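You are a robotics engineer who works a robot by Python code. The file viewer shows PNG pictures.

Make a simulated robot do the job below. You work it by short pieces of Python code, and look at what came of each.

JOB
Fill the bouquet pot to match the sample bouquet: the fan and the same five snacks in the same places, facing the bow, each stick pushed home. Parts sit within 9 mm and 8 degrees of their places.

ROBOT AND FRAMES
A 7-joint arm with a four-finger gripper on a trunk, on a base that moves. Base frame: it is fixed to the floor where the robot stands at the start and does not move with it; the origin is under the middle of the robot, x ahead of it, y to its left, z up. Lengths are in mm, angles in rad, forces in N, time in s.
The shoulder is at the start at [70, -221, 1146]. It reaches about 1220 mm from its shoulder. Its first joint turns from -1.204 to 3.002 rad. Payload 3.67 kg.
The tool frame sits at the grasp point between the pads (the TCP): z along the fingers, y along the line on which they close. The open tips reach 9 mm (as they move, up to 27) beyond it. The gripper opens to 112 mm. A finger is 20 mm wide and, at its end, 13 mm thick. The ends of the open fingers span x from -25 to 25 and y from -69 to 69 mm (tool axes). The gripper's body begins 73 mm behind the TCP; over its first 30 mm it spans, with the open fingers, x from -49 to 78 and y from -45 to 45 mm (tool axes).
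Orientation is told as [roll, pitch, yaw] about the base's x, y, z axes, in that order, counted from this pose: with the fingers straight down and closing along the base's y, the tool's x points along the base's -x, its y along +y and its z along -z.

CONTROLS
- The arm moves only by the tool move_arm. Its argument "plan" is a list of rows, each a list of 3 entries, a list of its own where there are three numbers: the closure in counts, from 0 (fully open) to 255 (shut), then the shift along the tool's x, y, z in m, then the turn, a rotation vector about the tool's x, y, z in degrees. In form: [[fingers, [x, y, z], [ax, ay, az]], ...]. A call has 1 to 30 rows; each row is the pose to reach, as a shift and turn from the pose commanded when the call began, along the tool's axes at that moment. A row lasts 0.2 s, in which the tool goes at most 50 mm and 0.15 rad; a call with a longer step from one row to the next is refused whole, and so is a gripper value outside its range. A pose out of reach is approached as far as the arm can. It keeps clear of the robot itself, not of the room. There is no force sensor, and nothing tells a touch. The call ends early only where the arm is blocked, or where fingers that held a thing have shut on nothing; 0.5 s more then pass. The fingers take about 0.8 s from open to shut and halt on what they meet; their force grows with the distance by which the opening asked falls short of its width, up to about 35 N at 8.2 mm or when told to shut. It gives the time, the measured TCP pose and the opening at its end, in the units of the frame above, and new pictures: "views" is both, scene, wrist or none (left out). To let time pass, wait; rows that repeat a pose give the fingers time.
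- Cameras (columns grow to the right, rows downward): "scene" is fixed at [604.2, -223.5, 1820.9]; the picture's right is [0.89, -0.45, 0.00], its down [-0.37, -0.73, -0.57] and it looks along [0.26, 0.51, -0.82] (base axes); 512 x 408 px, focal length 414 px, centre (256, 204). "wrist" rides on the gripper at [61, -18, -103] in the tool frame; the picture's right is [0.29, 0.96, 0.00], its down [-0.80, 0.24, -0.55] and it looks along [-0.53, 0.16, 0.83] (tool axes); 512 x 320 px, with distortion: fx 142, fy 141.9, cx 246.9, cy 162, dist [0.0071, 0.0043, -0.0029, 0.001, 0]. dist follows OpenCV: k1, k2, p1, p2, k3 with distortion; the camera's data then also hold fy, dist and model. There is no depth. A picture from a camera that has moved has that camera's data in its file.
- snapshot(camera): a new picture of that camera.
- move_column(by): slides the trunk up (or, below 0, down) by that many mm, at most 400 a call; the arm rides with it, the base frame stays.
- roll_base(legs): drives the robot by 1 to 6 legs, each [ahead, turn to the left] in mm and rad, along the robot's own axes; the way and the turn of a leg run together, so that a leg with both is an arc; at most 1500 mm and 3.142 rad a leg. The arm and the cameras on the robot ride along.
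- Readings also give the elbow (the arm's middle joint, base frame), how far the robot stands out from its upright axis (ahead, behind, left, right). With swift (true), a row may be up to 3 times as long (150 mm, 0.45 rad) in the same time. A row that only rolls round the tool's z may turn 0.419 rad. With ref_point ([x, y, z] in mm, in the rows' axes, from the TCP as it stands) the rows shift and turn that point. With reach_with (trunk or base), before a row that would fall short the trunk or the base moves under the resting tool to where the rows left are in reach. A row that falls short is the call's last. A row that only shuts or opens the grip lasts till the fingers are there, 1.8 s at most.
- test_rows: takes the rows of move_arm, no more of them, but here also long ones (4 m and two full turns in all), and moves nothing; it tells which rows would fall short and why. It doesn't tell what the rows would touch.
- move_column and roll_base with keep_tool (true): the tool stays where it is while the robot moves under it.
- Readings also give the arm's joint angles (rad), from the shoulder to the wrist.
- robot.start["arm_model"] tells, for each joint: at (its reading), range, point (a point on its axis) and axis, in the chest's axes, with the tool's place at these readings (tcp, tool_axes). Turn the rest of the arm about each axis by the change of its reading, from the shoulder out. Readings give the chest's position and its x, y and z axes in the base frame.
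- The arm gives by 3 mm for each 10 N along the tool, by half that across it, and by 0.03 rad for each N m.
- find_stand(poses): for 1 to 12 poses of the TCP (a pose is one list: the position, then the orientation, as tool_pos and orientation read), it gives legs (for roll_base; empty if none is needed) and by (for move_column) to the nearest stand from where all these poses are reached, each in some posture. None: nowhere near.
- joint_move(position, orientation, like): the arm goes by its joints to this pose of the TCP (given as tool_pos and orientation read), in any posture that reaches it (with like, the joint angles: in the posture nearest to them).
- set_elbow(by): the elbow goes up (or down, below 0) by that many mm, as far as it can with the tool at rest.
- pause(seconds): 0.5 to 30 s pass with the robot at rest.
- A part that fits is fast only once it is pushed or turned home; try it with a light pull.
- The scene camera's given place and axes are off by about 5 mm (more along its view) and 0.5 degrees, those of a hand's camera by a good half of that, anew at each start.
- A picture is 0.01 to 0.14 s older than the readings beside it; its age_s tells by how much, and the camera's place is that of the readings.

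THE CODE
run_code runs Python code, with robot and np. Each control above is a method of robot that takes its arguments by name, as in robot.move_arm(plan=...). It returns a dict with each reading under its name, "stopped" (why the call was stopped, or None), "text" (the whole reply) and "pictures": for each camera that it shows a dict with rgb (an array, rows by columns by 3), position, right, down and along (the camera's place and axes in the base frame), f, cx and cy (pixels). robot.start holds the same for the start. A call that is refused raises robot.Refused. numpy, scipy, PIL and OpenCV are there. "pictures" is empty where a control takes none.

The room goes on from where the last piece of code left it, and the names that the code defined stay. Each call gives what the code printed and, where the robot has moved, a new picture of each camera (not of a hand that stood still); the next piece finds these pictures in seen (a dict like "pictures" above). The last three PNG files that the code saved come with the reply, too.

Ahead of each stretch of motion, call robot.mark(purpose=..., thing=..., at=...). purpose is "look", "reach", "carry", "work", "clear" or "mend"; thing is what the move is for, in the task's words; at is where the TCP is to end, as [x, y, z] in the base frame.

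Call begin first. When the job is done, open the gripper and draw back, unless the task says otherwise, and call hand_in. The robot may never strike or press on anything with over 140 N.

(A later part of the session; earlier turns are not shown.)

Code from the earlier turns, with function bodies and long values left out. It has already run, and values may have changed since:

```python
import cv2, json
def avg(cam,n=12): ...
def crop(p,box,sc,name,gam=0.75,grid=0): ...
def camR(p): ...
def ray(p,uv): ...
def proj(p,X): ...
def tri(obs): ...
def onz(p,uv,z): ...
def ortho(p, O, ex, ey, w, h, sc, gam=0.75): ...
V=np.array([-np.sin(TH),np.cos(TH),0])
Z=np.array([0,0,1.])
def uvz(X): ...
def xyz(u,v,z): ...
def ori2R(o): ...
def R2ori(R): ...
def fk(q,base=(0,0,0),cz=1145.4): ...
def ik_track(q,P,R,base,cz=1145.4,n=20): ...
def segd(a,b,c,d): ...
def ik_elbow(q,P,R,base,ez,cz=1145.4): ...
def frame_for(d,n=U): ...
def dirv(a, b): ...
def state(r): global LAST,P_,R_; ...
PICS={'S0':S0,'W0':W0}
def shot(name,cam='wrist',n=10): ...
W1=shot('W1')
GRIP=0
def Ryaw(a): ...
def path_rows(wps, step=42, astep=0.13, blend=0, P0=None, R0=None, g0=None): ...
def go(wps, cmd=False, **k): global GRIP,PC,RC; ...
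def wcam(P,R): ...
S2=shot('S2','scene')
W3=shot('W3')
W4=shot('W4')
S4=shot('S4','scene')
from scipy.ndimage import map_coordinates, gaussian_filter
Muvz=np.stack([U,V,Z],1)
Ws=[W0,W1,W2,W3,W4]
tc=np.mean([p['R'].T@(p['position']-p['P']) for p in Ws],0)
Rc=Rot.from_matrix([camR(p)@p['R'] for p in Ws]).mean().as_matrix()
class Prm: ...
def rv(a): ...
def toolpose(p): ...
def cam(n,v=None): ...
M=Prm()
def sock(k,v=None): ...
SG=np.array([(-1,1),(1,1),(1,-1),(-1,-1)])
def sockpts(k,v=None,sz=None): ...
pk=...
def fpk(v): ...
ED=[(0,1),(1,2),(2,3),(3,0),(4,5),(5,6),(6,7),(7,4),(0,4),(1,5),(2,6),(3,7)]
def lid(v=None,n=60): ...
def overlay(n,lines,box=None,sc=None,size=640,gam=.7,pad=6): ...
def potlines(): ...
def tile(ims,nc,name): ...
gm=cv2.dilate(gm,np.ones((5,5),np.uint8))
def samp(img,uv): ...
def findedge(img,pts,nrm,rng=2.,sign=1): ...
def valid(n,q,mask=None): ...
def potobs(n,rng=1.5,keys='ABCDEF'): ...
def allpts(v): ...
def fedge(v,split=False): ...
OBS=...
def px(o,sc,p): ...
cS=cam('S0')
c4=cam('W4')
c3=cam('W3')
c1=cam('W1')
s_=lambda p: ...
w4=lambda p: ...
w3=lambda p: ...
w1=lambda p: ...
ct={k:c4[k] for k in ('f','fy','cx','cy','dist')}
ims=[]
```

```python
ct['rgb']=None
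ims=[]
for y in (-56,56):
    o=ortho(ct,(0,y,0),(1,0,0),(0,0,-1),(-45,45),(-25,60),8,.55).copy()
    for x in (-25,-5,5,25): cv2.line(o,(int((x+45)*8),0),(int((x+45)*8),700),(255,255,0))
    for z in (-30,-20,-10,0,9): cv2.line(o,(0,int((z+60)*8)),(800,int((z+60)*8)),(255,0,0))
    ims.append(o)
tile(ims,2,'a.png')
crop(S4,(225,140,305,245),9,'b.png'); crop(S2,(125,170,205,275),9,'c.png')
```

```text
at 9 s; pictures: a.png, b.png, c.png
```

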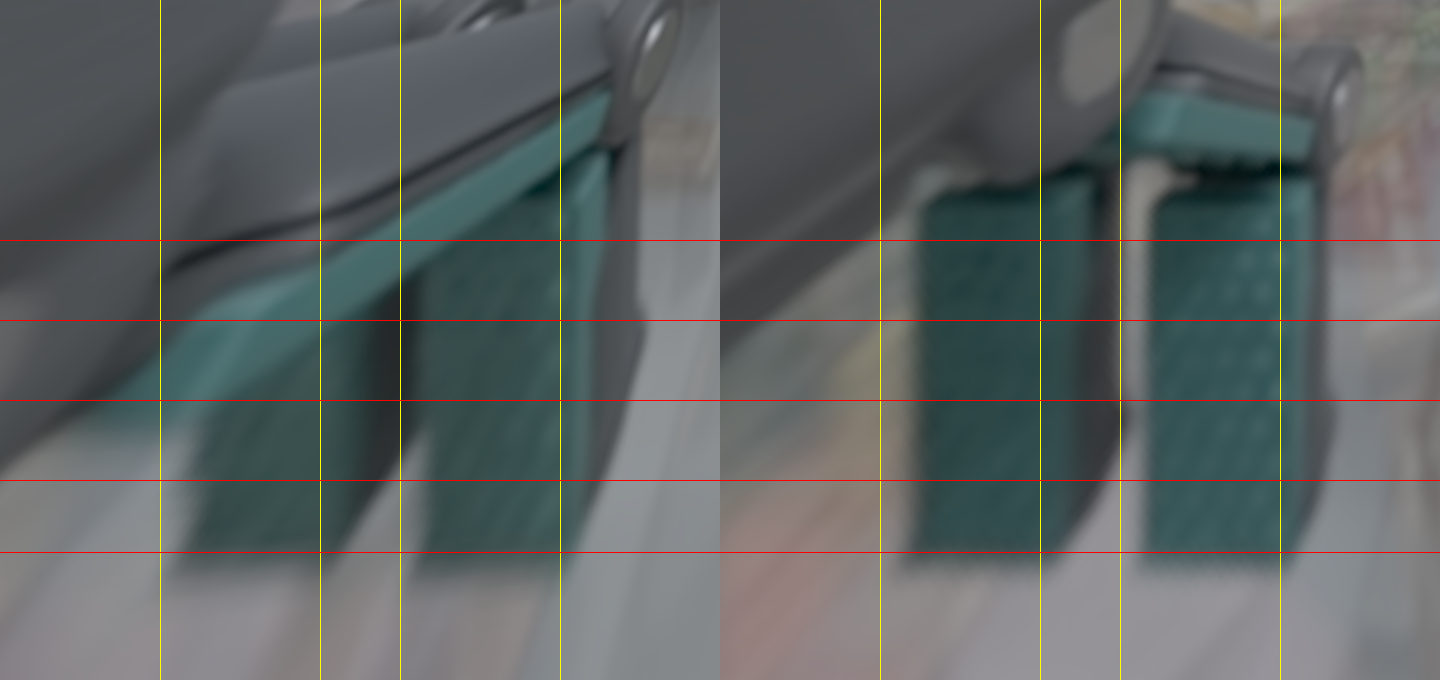

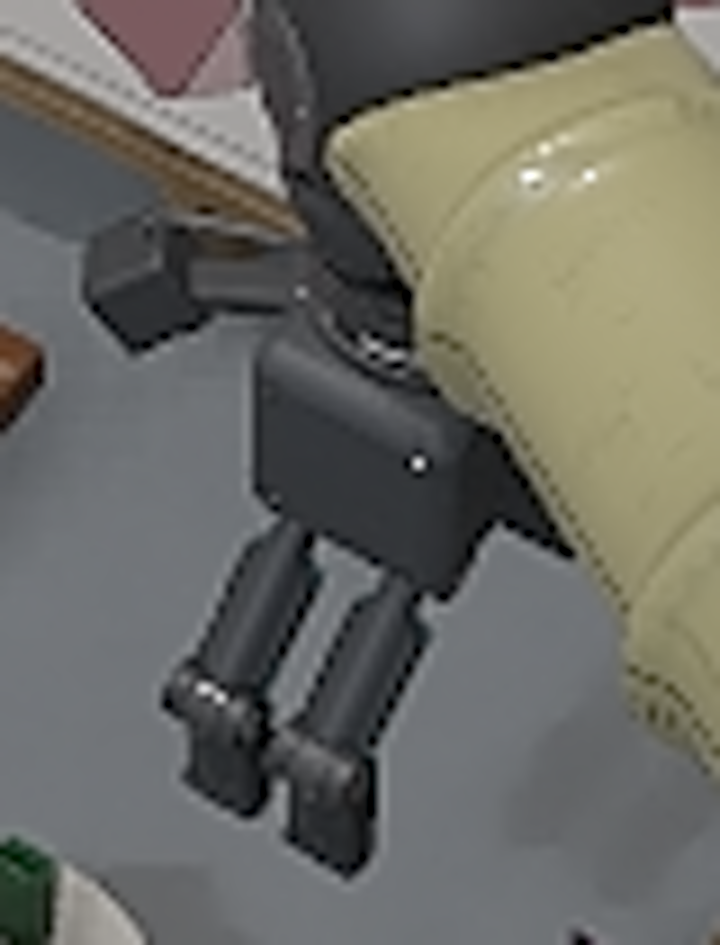

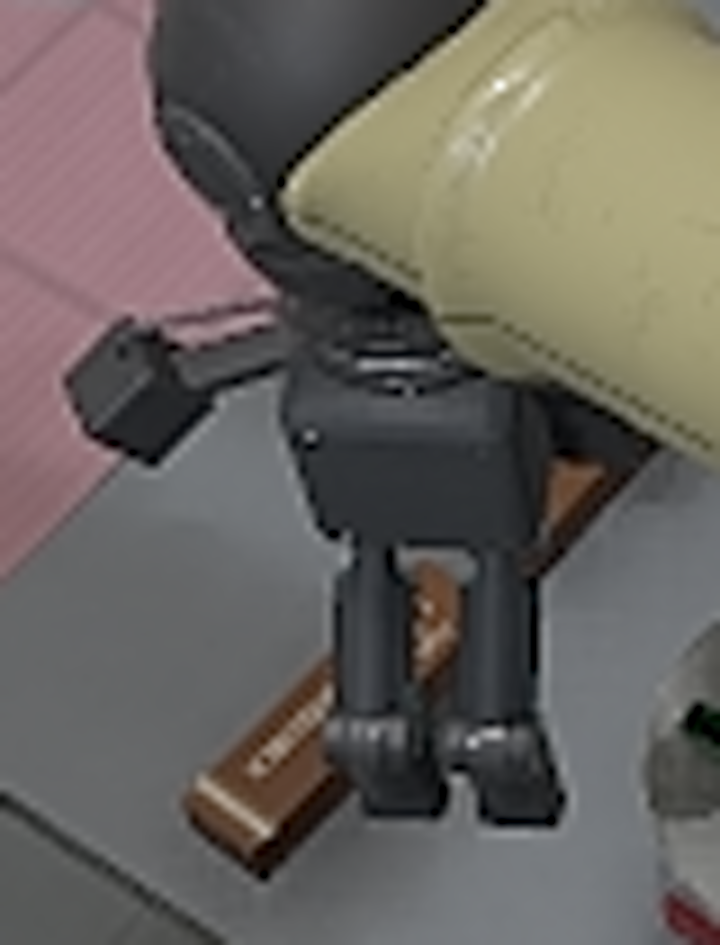

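```python
M.p0['he'][:3]=[2.2,.2,-2.5]; M.sd['he'][:3]=[.3,.5,.8]; M.v['he'][:3]=M.p0['he'][:3]
for it in range(2):
    r=M.solve(lambda v:fedge(v),nfev=15)
    OBS={n:potobs(n,1.2) for n in ['S0','W0','W1','W2','W3','W4']}
print({n:(len(e),round(e.std(),2)) for n,e in fedge(M.v,True).items()})
for n in M.v: print(n,M.v[n],M.err[n])
cS=cam('S0'); c4=cam('W4'); c3=cam('W3'); c1=cam('W1')
for n,o in dict(c1=[s_((66,777)),w3((358,240)),w1((205,123))],c4=[s_((413,268)),w4((970,325)),w1((566,798))],hub=[s_((630,268)),w4((812,835))],fl=[s_((376,160)),w4((955,492))]).items():
    X,e=tri(o); print(n,uvz(X),e)
GR=dict(fan=(112,0),pur=(0,66),teal=(0,0),lime=(0,-66),lil=(-102,66),brown=(-102,0),grn=(-102,-66))
M.add('rack',[864,-378,783,0],10); M.add('rg',[112,102,66,30,10,17],[5,5,3,8,3,3])
def holder(k,v=None):
    v=v or M.v; g=v['rg']; a,b=GR[k]; a=g[0] if a>0 else(-g[1] if a<0 else 0); b=np.sign(b)*g[2]
    R=Muvz@rv([0,0,v['rack'][3]]); o=Muvz@v['rack'][:3]
    bot=np.c_[a+SG[:,0]*g[4]/2,b+SG[:,1]*g[5]/2,np.zeros(4)]
    return np.vstack([bot+[0,0,g[3]],bot])@R.T+o
def racklines(): return [holder(k)[list(e)] for k in GR for e in ED]+[np.array([holder(k)[:4].mean(0),holder(k)[:4].mean(0)+Z*40]) for k in GR]
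tile([overlay(n,racklines(),size=800) for n in ['S0','W3','W4']]+[overlay('W1',racklines(),box=(0,70,90,160),size=800)],2,'a.png')
```

```text
{'S0': (136, np.float64(0.13)), 'W0': (27, np.float64(0.12)), 'W1': (105, np.float64(0.17)), 'W2': (146, np.float64(0.2)), 'W3': (285, np.float64(0.16)), 'W4': (220, np.float64(0.16))}
he [ 2.42  0.3  -2.59 -0.43  0.31 -0.22] [0.34 0.47 0.79 0.09 0.08 0.1 ]
sc [-2.11  4.27 -0.36  0.16 -0.25  0.12] [3.19 3.79 2.64 0.2  0.18 0.18]
dW0 [ 0.02  0.1   0.07 -0.01 -0.02 -0.02] [0.38 0.37 0.39 0.07 0.06 0.06]
dW1 [ 0.01 -0.22  0.02  0.05  0.02  0.01] [0.39 0.41 0.39 0.07 0.07 0.06]
dW2 [-0.44 -0.09 -0.24  0.01  0.01  0.02] [0.34 0.3  0.34 0.06 0.07 0.06]
dW3 [ 0.21  1.19  0.41 -0.01  0.05  0.07] [0.29 0.38 0.34 0.06 0.07 0.07]
dW4 [ 0.15 -0.37 -0.2  -0.03 -0.06 -0.05] [0.34 0.42 0.35 0.07 0.08 0.07]
pot [ 779.87 -141.09  873.9    59.59] [0.6  0.55 1.   0.13]
sz [ 9.57 16.92] [0.11 0.1 ]
A [ 818.47 -141.41  909.49    7.89   -0.05    0.7 ] [0.61 0.57 0.96 0.24 0.24 0.65]
B [ 787.9  -105.5   908.88   -0.11   16.8    -0.23] [0.59 0.53 1.   0.21 0.31 0.46]
C [ 787.82 -141.57  909.62   -0.15   -0.84   -0.3 ] [0.58 0.54 0.97 0.19 0.27 0.58]
D [ 787.89 -176.96  908.78   -0.37  -17.14    0.51] [0.59 0.55 0.98 0.21 0.32 0.52]
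E [ 750.81 -116.3   908.12  -12.62   13.69    0.05] [0.55 0.49 0.99 0.23 0.26 0.52]
F [ 750.74 -166.19  908.95  -12.19  -13.59    0.59] [0.56 0.5  0.97 0.22 0.24 0.44]
bias [-0.17 -0.02] [0.05 0.04]
c1 [ 735.75 -292.54  785.98] [array([-0.2 ,  0.35]), array([-0.14,  0.11]), array([0.36, 0.53])]
c4 [ 994.57 -292.29  785.62] [array([-0.3 ,  0.33]), array([-0.34,  0.37]), array([0.37, 0.46])]
hub [ 965.65 -382.03  914.84] [array([-0.19,  0.22]), array([0.27, 0.21])]
fl [ 959.79 -281.93  908.52] [array([ 0.09, -0.15]), array([-0.19, -0.14])]
at 9 s; pictures: a.png
```

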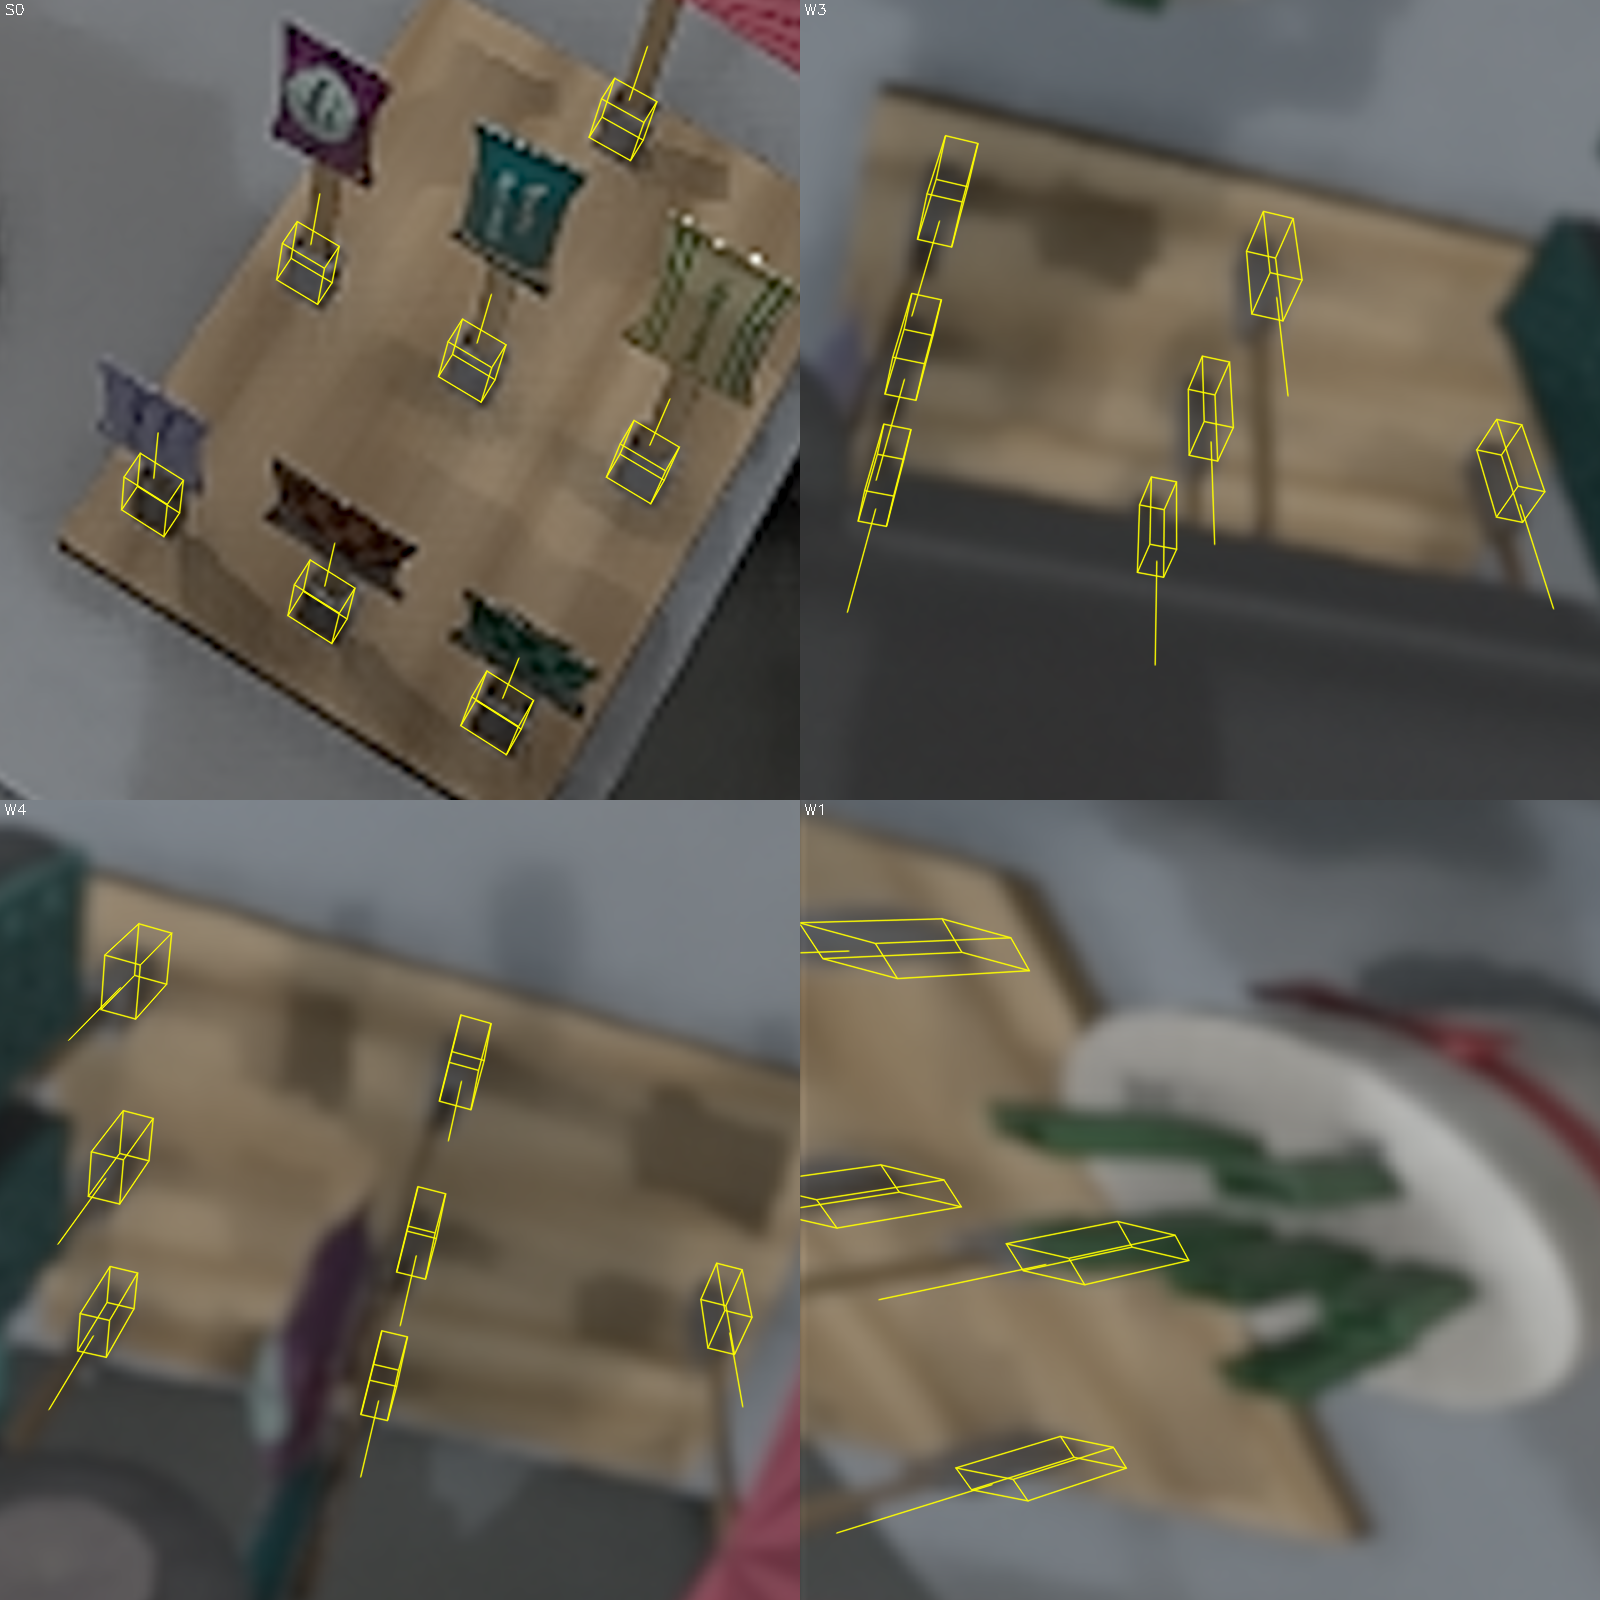

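```python
M.v['rack'][:3]=[861,-381,787]; M.v['rg'][3]=35
def rackobs(n,rng=1.5,keys=None):
    c=cam(n); img=np.float32(c['f32']); im=100*(img[...,0]-img[...,2])/(img[...,0]+img[...,2]+10)
    cand=[]; cg=1.0 if n[0]=='W' else .7
    for k in keys or GR:
        pr=proj(c,holder(k)); h=cv2.convexHull(np.float32(pr),returnPoints=False).ravel(); ctr=pr.mean(0)
        for i,j in zip(h,np.roll(h,-1)):
            a,b=pr[i],pr[j]; l=np.linalg.norm(b-a)
            if l<2*cg: continue
            nr=np.array([b[1]-a[1],a[0]-b[0]])/l; nr*=np.sign(nr@(a-ctr))
            for t in np.linspace(cg/l,1-cg/l,max(1,int((l-2*cg)/1.5)+1)):
                q=a+(b-a)*t
                if valid(n,q): ki=list(GR).index(k)*8; cand.append((ki+i,ki+j,t,*q,*nr))
    cand=np.array(cand); t,g=findedge(im,cand[:,3:5],cand[:,5:7],rng); cand[:,3:5]+=t[:,None]*cand[:,5:7]
    return cand[g>3]
def frack(v,split=False):
    X=np.vstack([holder(k,v) for k in GR]); out={}
    for n,o in ROBS.items():
        uv=proj(cam(n,v),X); i=o[:,0].astype(int); j=o[:,1].astype(int); t=o[:,2:3]
        out[n]=((uv[i]*(1-t)+uv[j]*t-o[:,3:5])*o[:,5:7]).sum(1)+v['rbias'][int(n[0]=='S')]
    return out if split else np.concatenate(list(out.values()))/.4
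M.add('rbias',[0,0],.3)
for it in range(3):
    ROBS={n:rackobs(n,1.8 if it==0 else 1.2,['fan','teal','lil'] if n=='W1' else None) for n in ['S0','W1','W3','W4']}
    M.solve(frack,['rack','rg','rbias'])
M.solve(lambda v:np.r_[fedge(v),frack(v)],nfev=10)
print({n:(len(e),round(e.std(),2)) for n,e in frack(M.v,True).items()})
for n in ['he','sc','rack','rg','rbias','pot']: print(n,M.v[n],M.err[n])
H=holder('fan')[:4].mean(0); print(uvz(H))
robot.mark(purpose='reach',thing='fan',at=list(xyz(968,-381,1000)))
r=go([(xyz(968,-381,1062),Ryaw(-90),150)],blend=.5)
W5=shot('W5'); S5=shot('S5','scene')
crop(W5,(0,0,512,320),3,'a.png'); crop(W5,(150,60,330,220),7,'b.png',grid=10)
```

```text
{'S0': (72, np.float64(0.38)), 'W1': (32, np.float64(0.3)), 'W3': (52, np.float64(0.32)), 'W4': (36, np.float64(0.55))}
he [ 2.44  0.46 -2.51 -0.45  0.31 -0.21] [0.35 0.49 0.79 0.08 0.08 0.09]
sc [-6.37  2.8  -2.54  0.25 -0.52 -0.12] [3.58 3.24 2.38 0.17 0.2  0.1 ]
rack [ 859.06 -382.5   791.13   -0.41] [0.88 0.94 1.31 0.15]
rg [111.62  99.81  65.58  27.07   7.74  12.32] [0.5  0.35 0.28 1.15 0.88 0.85]
rbias [-0.29 -0.06] [0.21 0.19]
pot [ 779.99 -140.99  873.66   59.61] [0.6  0.54 0.98 0.13]
[ 970.68 -383.3   818.19]
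t 11.1 stopped None uvz [ 969.33 -378.38 1063.5 ] ori [0.006, 0.001, -1.057] open 46.5 q [2.023, 0.916, 1.19, 1.597, 1.836, 1.548, -0.953] elbow [ 554. -626. 1285.] cz 1147.5
6 rows; err [1.33 2.62 1.5 ] [ 0.06 -0.34  0.14]
at 11 s; pictures: scene, wrist, a.png, b.png
```

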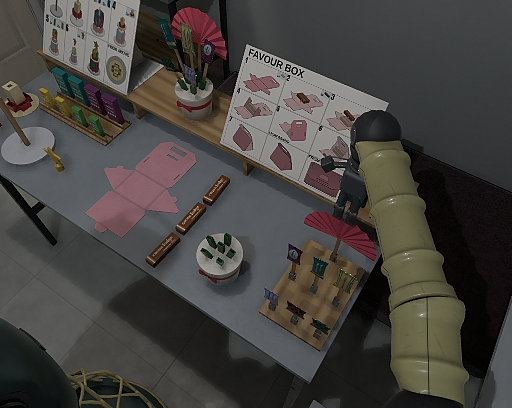

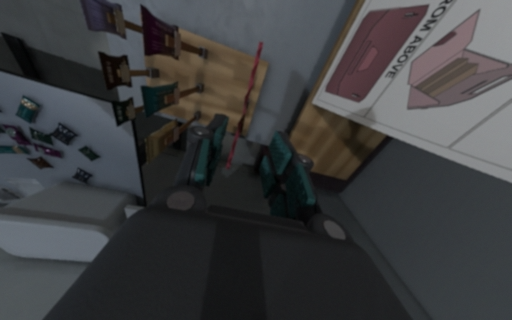

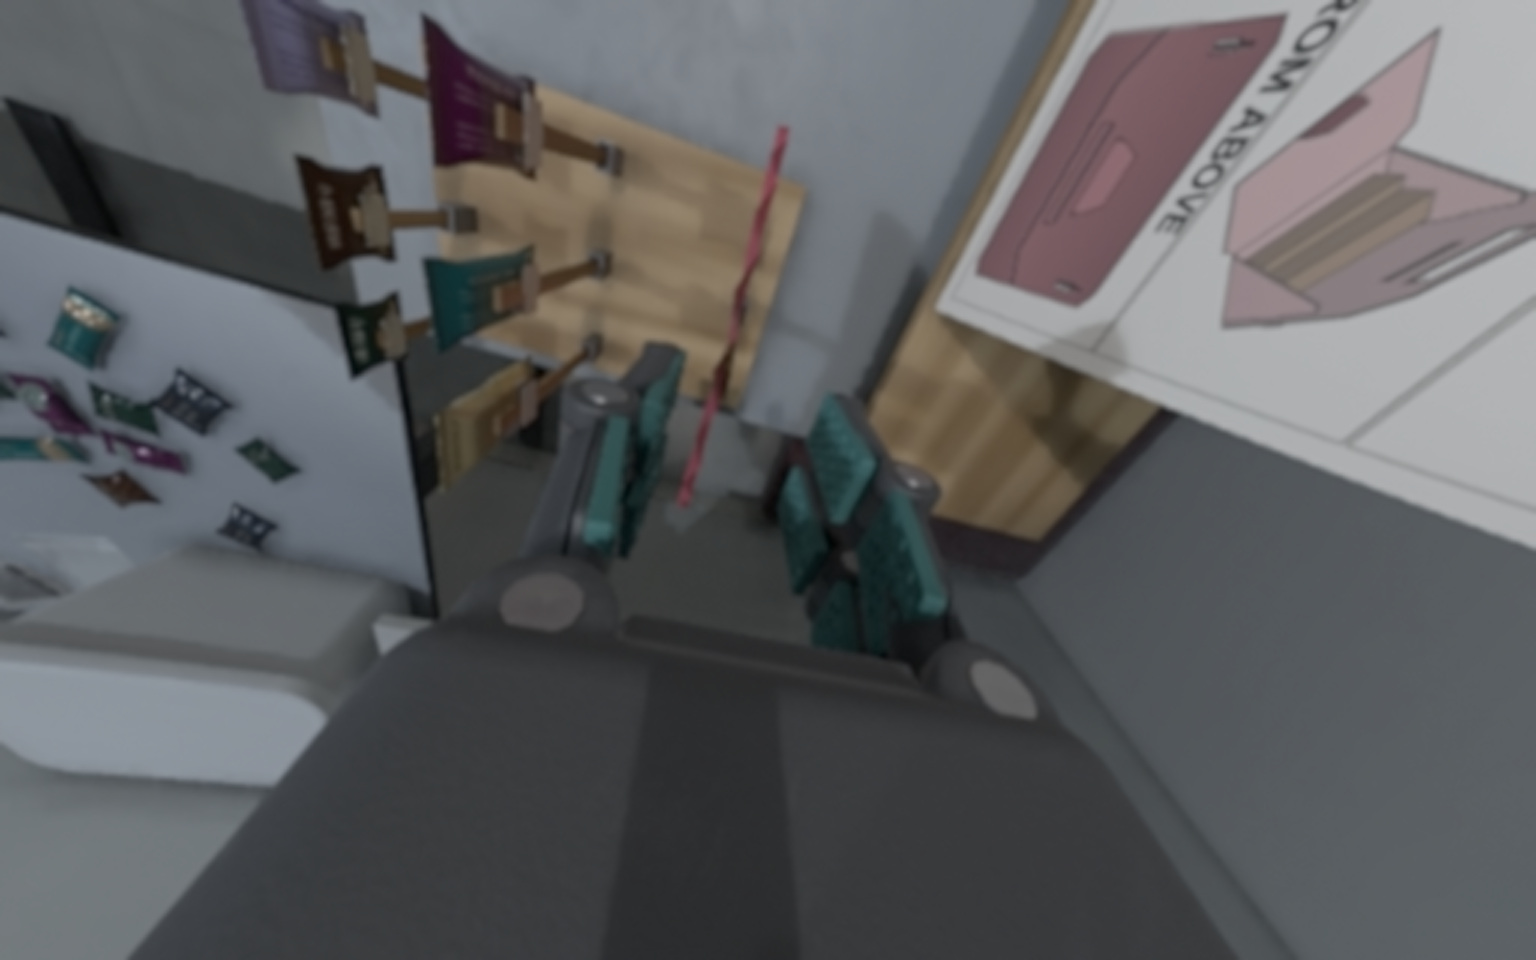

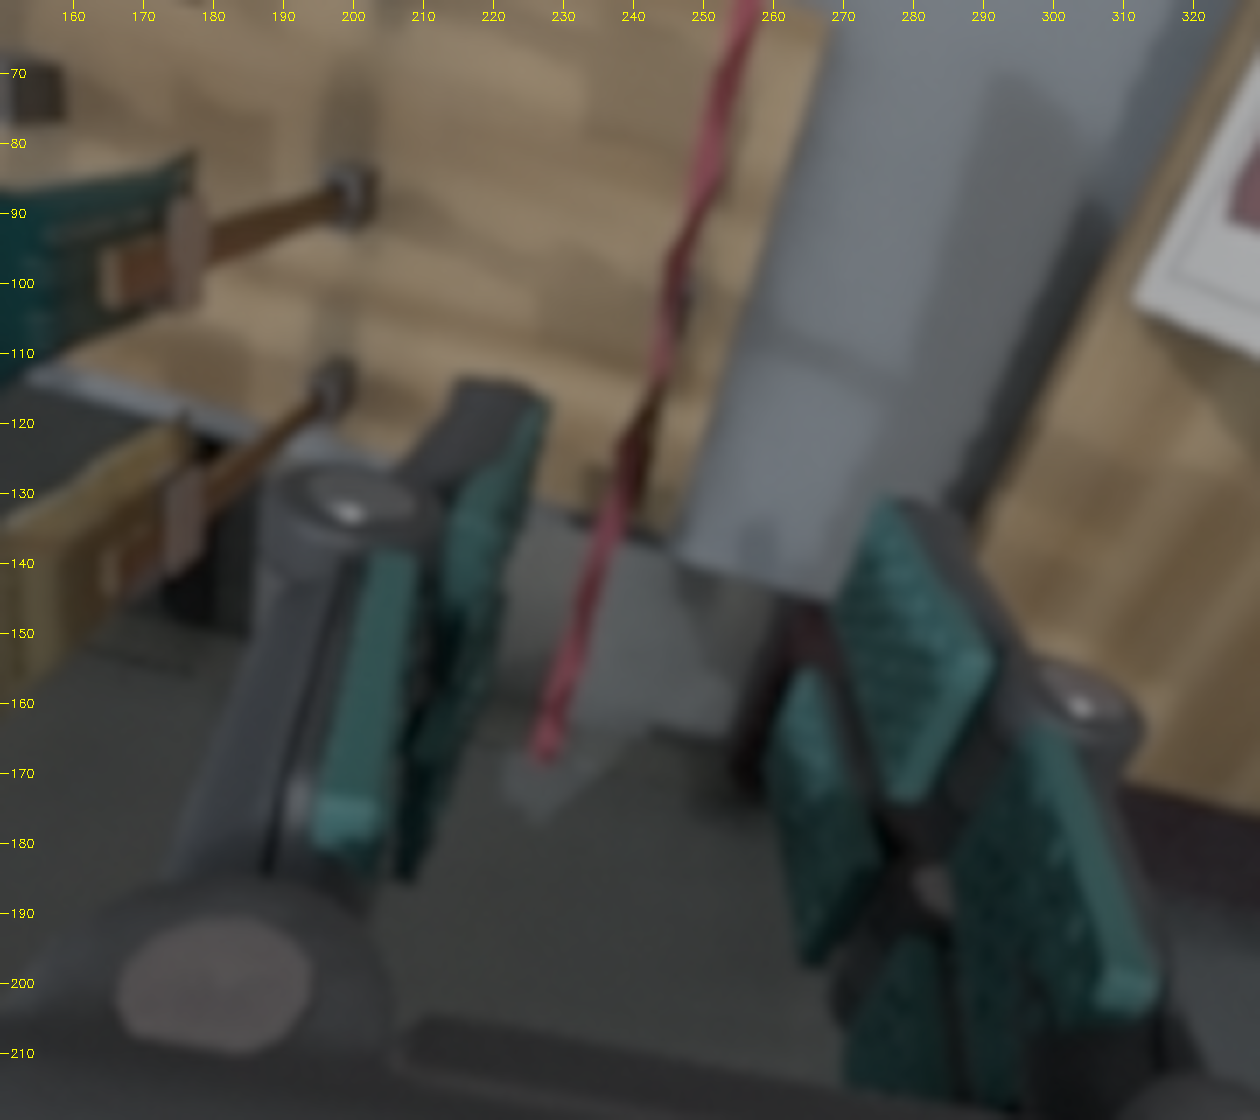

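```python
M.add('dW5',np.zeros(6),[.4]*3+[.07]*3)
crop(W5,(70,0,220,170),7,'a.png',grid=10,gam=.6)
tile([overlay(n,racklines(),size=900) for n in ['S0','W5']],2,'b.png')
crop(S5,(255,235,365,345),10,'c.png',grid=10,gam=.6)
```

```text
at 11 s; pictures: a.png, b.png, c.png
```

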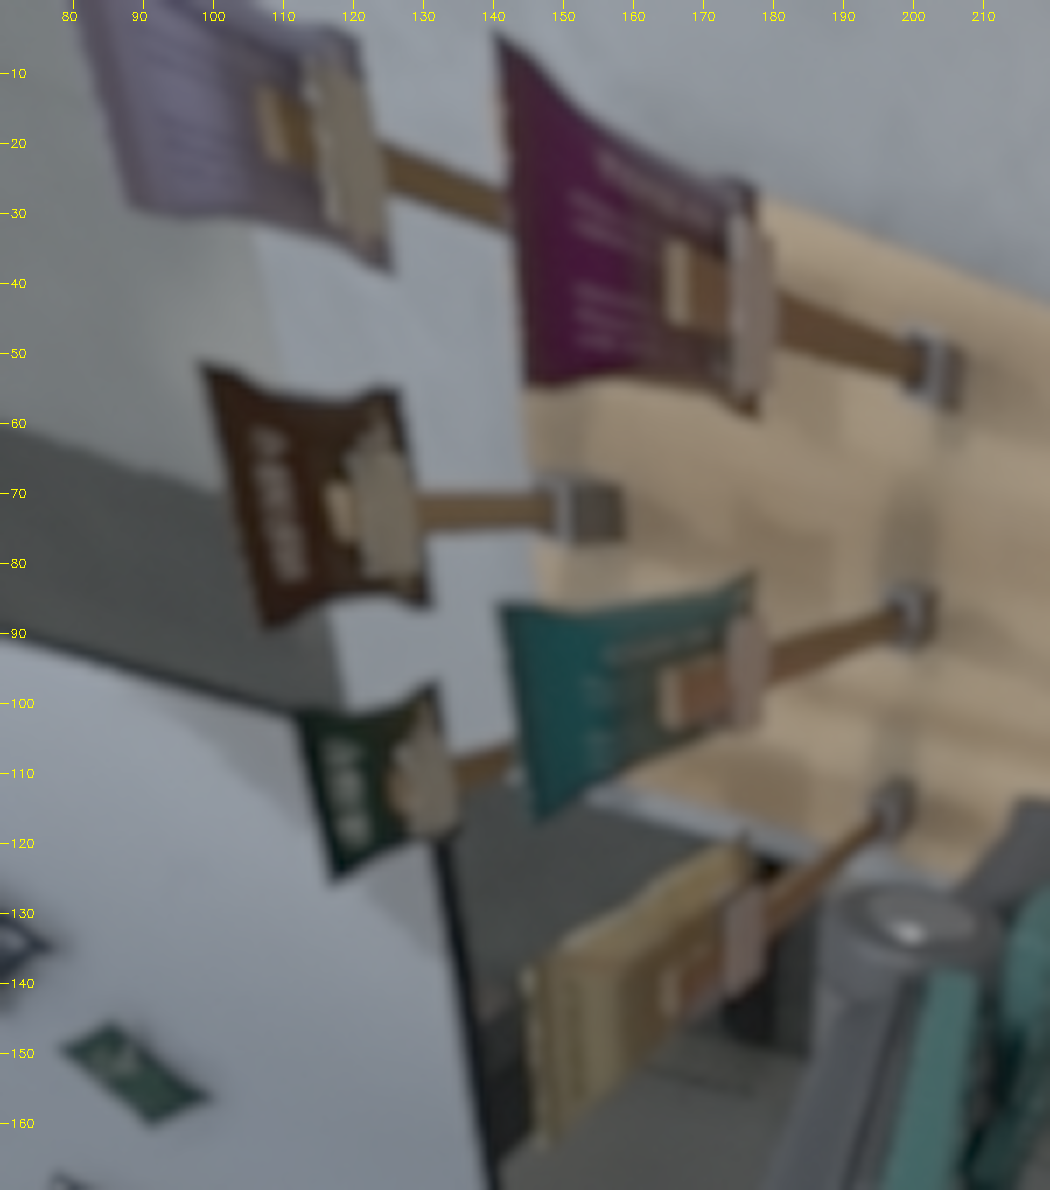

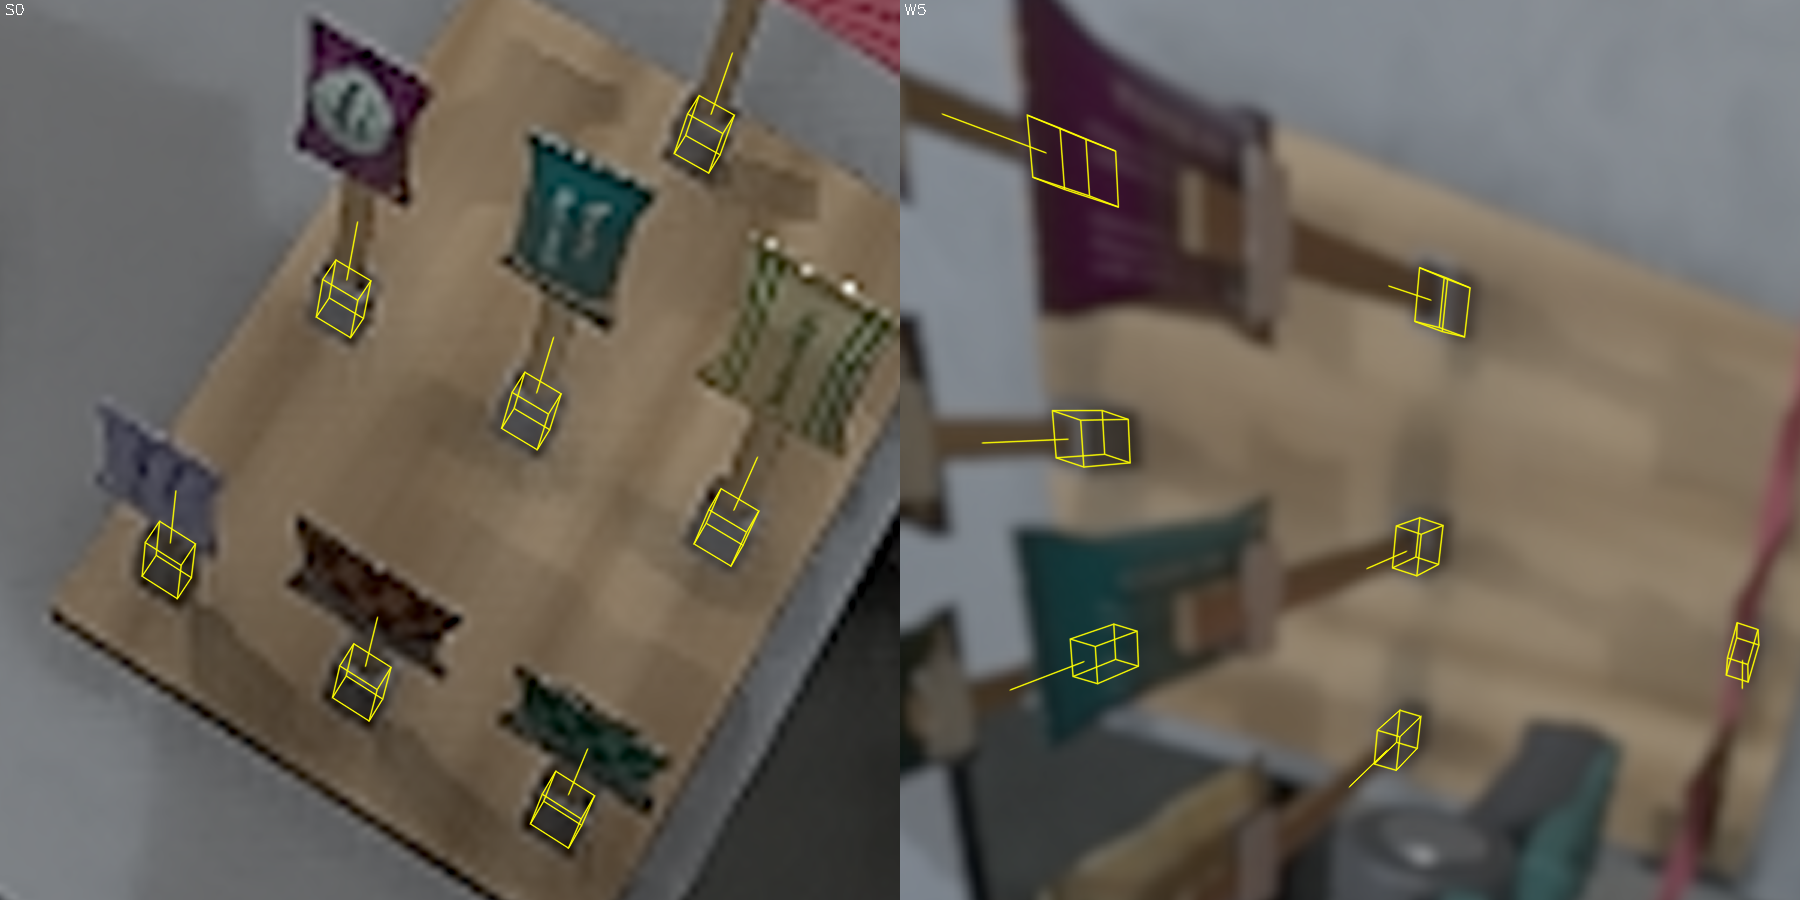

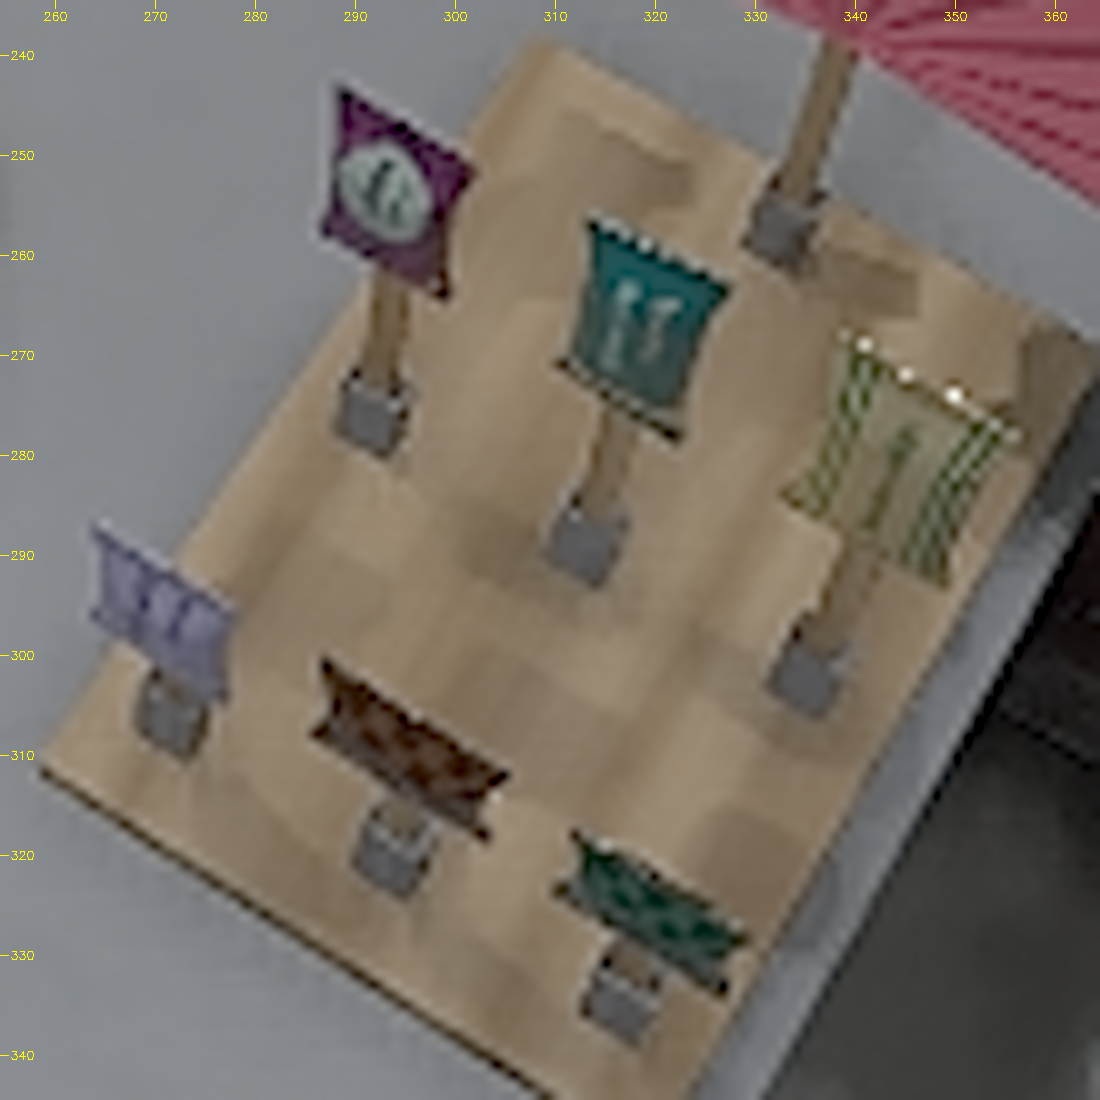

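```python
cS=cam('S0'); c5=cam('W5'); c4=cam('W4')
s5=lambda p:(cS,px((255,235),10,p)); w5=lambda p:(c5,px((70,0),7,p))
CP=dict(pur=dict(tl=[(337,80),(494,28)],tr=[(478,168),(524,388)],bl=[(317,235),(752,183)],br=[(450,304),(760,420)]),
teal=dict(tl=[(586,211),(497,603)],tr=[(735,285),(533,826)],bl=[(552,364),(755,568)],br=[(686,447),(752,725)]),
lime=dict(tl=[(842,327),(524,965)],tr=[(1022,433),(540,1155)],bl=[(778,496),(748,833)]),
lil=dict(tr=[(238,607),(128,208)],bl=[(88,622),(355,35)],br=[(228,703),(395,275)]),
brown=dict(tl=[(321,652),(197,358)],tr=[(514,774),(260,635)],bl=[(308,735),(400,388)],br=[(492,843),(435,608)]),
grn=dict(tl=[(571,825),(290,710)],tr=[(752,938),(330,887)],bl=[(551,891),(437,678)],br=[(727,999),(458,835)]))
C3={}
for k,d in CP.items():
    C3[k]={}
    for c,(a,b) in d.items():
        X,e=tri([s5(a),w5(b)]); C3[k][c]=X; print(k,c,uvz(X),e)
    print('   holder',uvz(holder(k)[:4].mean(0)))
w5b=lambda p:(c5,px((150,60),7,p))
for n,o in dict(fl=[s_((376,160)),w4((955,492)),(c5,px((0,0),3,(783,127)))],fr=[s_((871,428)),w5b((541,765))]).items():
    X,e=tri(o); print(n,uvz(X),e)
for p in [(640,440),(665,335),(683,260),(745,20),(600,570)]:
    print(p,[uvz(onz(c5,w5b(p)[1],z)).round(1) for z in (990,1013)])
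ims=[]
for c in (cS,c4):
    o=ortho(c,xyz(965,-383,915),-V,dirv(-2.3,0),(-120,120),(-130,120),4).copy()
    cv2.circle(o,(480,480),400,(255,255,0)); cv2.line(o,(480,0),(480,1000),(255,255,0)); ims.append(o)
tile(ims,2,'a.png')
```

```text
pur tl [ 847.2  -297.59  982.97] [array([-0.12, -0.08]), array([0.12, 0.49])]
pur tr [ 845.87 -335.57  981.48] [array([-0.27, -0.1 ]), array([0.24, 0.74])]
pur bl [ 847.96 -297.5   903.93] [array([-0.27, -0.14]), array([0.11, 0.73])]
pur br [ 849.94 -334.66  903.53] [array([-0.13, -0.06]), array([0.05, 0.23])]
   holder [ 859.52 -316.92  818.19]
teal tl [ 844.6  -363.68  991.8 ] [array([ 0.01, -0.02]), array([-0.03, -0.07])]
teal tr [ 846.62 -399.7   991.51] [array([-0.2 , -0.03]), array([0.16, 0.32])]
teal bl [ 849.54 -363.37  903.7 ] [array([-0.11, -0.04]), array([0.05, 0.16])]
teal br [ 848.97 -400.02  901.43] [array([-0.36, -0.05]), array([0.17, 0.48])]
   holder [ 859.06 -382.5   818.19]
lime tl [ 846.73 -424.46  998.22] [array([-0.34, -0.  ]), array([0.27, 0.51])]
lime tr [ 845.74 -468.56  998.33] [array([-0.16,  0.  ]), array([0.1 , 0.17])]
lime bl [ 849.17 -425.75  904.53] [array([ 0.26, -0.03]), array([-0.15, -0.36])]
   holder [ 858.59 -448.09  818.19]
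lil tr [ 747.98 -335.6   921.82] [array([ 0.03, -0.01]), array([-0.06, -0.12])]
lil bl [ 748.83 -295.85  856.63] [array([ 0.  , -0.02]), array([-0.01, -0.05])]
lil br [ 749.89 -335.23  857.24] [array([-0.07, -0.05]), array([0.04, 0.11])]
   holder [ 759.72 -316.21  818.19]
brown tl [ 750.47 -356.31  918.26] [array([-0.05, -0.04]), array([0.04, 0.08])]
brown tr [ 749.68 -407.04  918.03] [array([-0.15, -0.05]), array([0.12, 0.22])]
brown bl [ 751.39 -356.7   863.81] [array([ 0.04, -0.01]), array([-0.04, -0.1 ])]
brown br [ 752.39 -405.92  863.93] [array([-0.24, -0.07]), array([0.14, 0.31])]
   holder [ 759.25 -381.79  818.19]
grn tl [ 748.48 -423.75  913.35] [array([0.17, 0.  ]), array([-0.15, -0.28])]
grn tr [ 748.23 -469.26  912.75] [array([ 0.06, -0.02]), array([-0.06, -0.1 ])]
grn bl [ 750.21 -423.8   864.11] [array([ 0.06, -0.01]), array([-0.05, -0.11])]
grn br [ 750.16 -469.68  864.4 ] [array([-0.12, -0.03]), array([0.05, 0.11])]
   holder [ 758.79 -447.38  818.19]
fl [ 961.19 -281.77  906.77] [array([-0.11, -0.52]), array([ 0.24, -0.48]), array([-1.09,  1.31])]
fr [ 955.45 -487.36  928.23] [array([ 3.38, -1.85]), array([-2.45, -3.7 ])]
(640, 440) [array([ 961.2, -371.8,  990. ]), array([ 959.8, -364.5, 1013. ])]
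(665, 335) [array([ 960.5, -353. ,  990. ]), array([ 959.2, -348. , 1013. ])]
(683, 260) [array([ 960. , -340.8,  990. ]), array([ 958.9, -337.4, 1013. ])]
(745, 20) [array([ 959.5, -307.3,  990. ]), array([ 958.4, -308.2, 1013. ])]
(600, 570) [array([ 960.5, -399. ,  990. ]), array([ 959.2, -388.2, 1013. ])]
at 11 s; pictures: a.png
```

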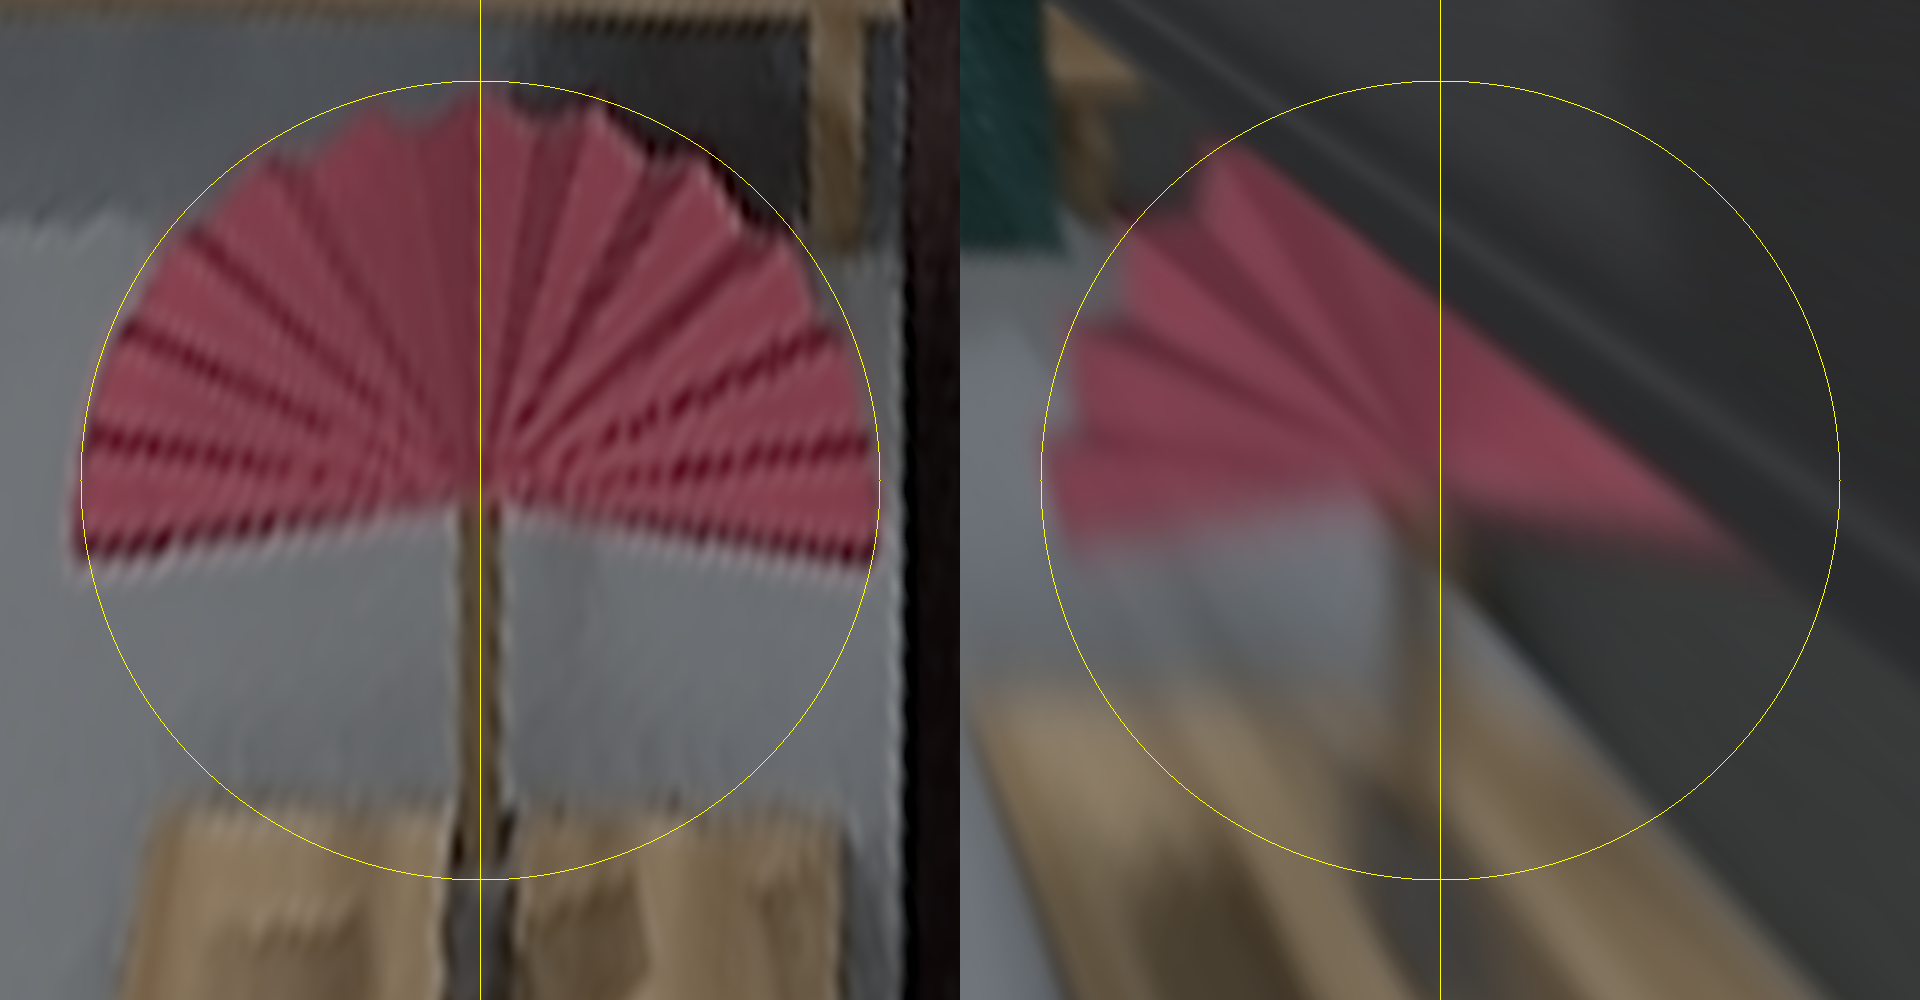

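```python
def grip(g):
    global GRIP
    r=robot.move_arm(plan=[[g,[0,0,0],[0,0,0]]]); GRIP=g; state(r); return r
G=xyz(967.7,-383.3,997)
robot.mark(purpose='reach',thing='fan',at=list(G))
r=go([(G,Ryaw(-90.3),175,30)],blend=.5)
r=grip(255)
W6=shot('W6'); S6=shot('S6','scene')
crop(W6,(100,0,400,220),4,'a.png'); crop(S6,(280,170,400,290),8,'b.png')
```

```text
t 12.6 stopped None uvz [ 965.98 -383.95  995.2 ] ori [-0.002, -0.005, -1.065] open 34.0 q [1.965, 0.934, 1.148, 1.628, 1.794, 1.466, -0.939] elbow [ 557. -633. 1263.] cz 1147.5
4 rows; err [-1.72 -0.65 -1.8 ] [-0.29  0.12 -0.02]
t 13.2 stopped None uvz [ 965.89 -383.1   995.6 ] ori [-0.002, -0.005, -1.065] open 8.7 q [1.965, 0.932, 1.15, 1.627, 1.796, 1.466, -0.939] elbow [ 559. -631. 1261.] cz 1147.5
at 13 s; pictures: scene, wrist, a.png, b.png
```

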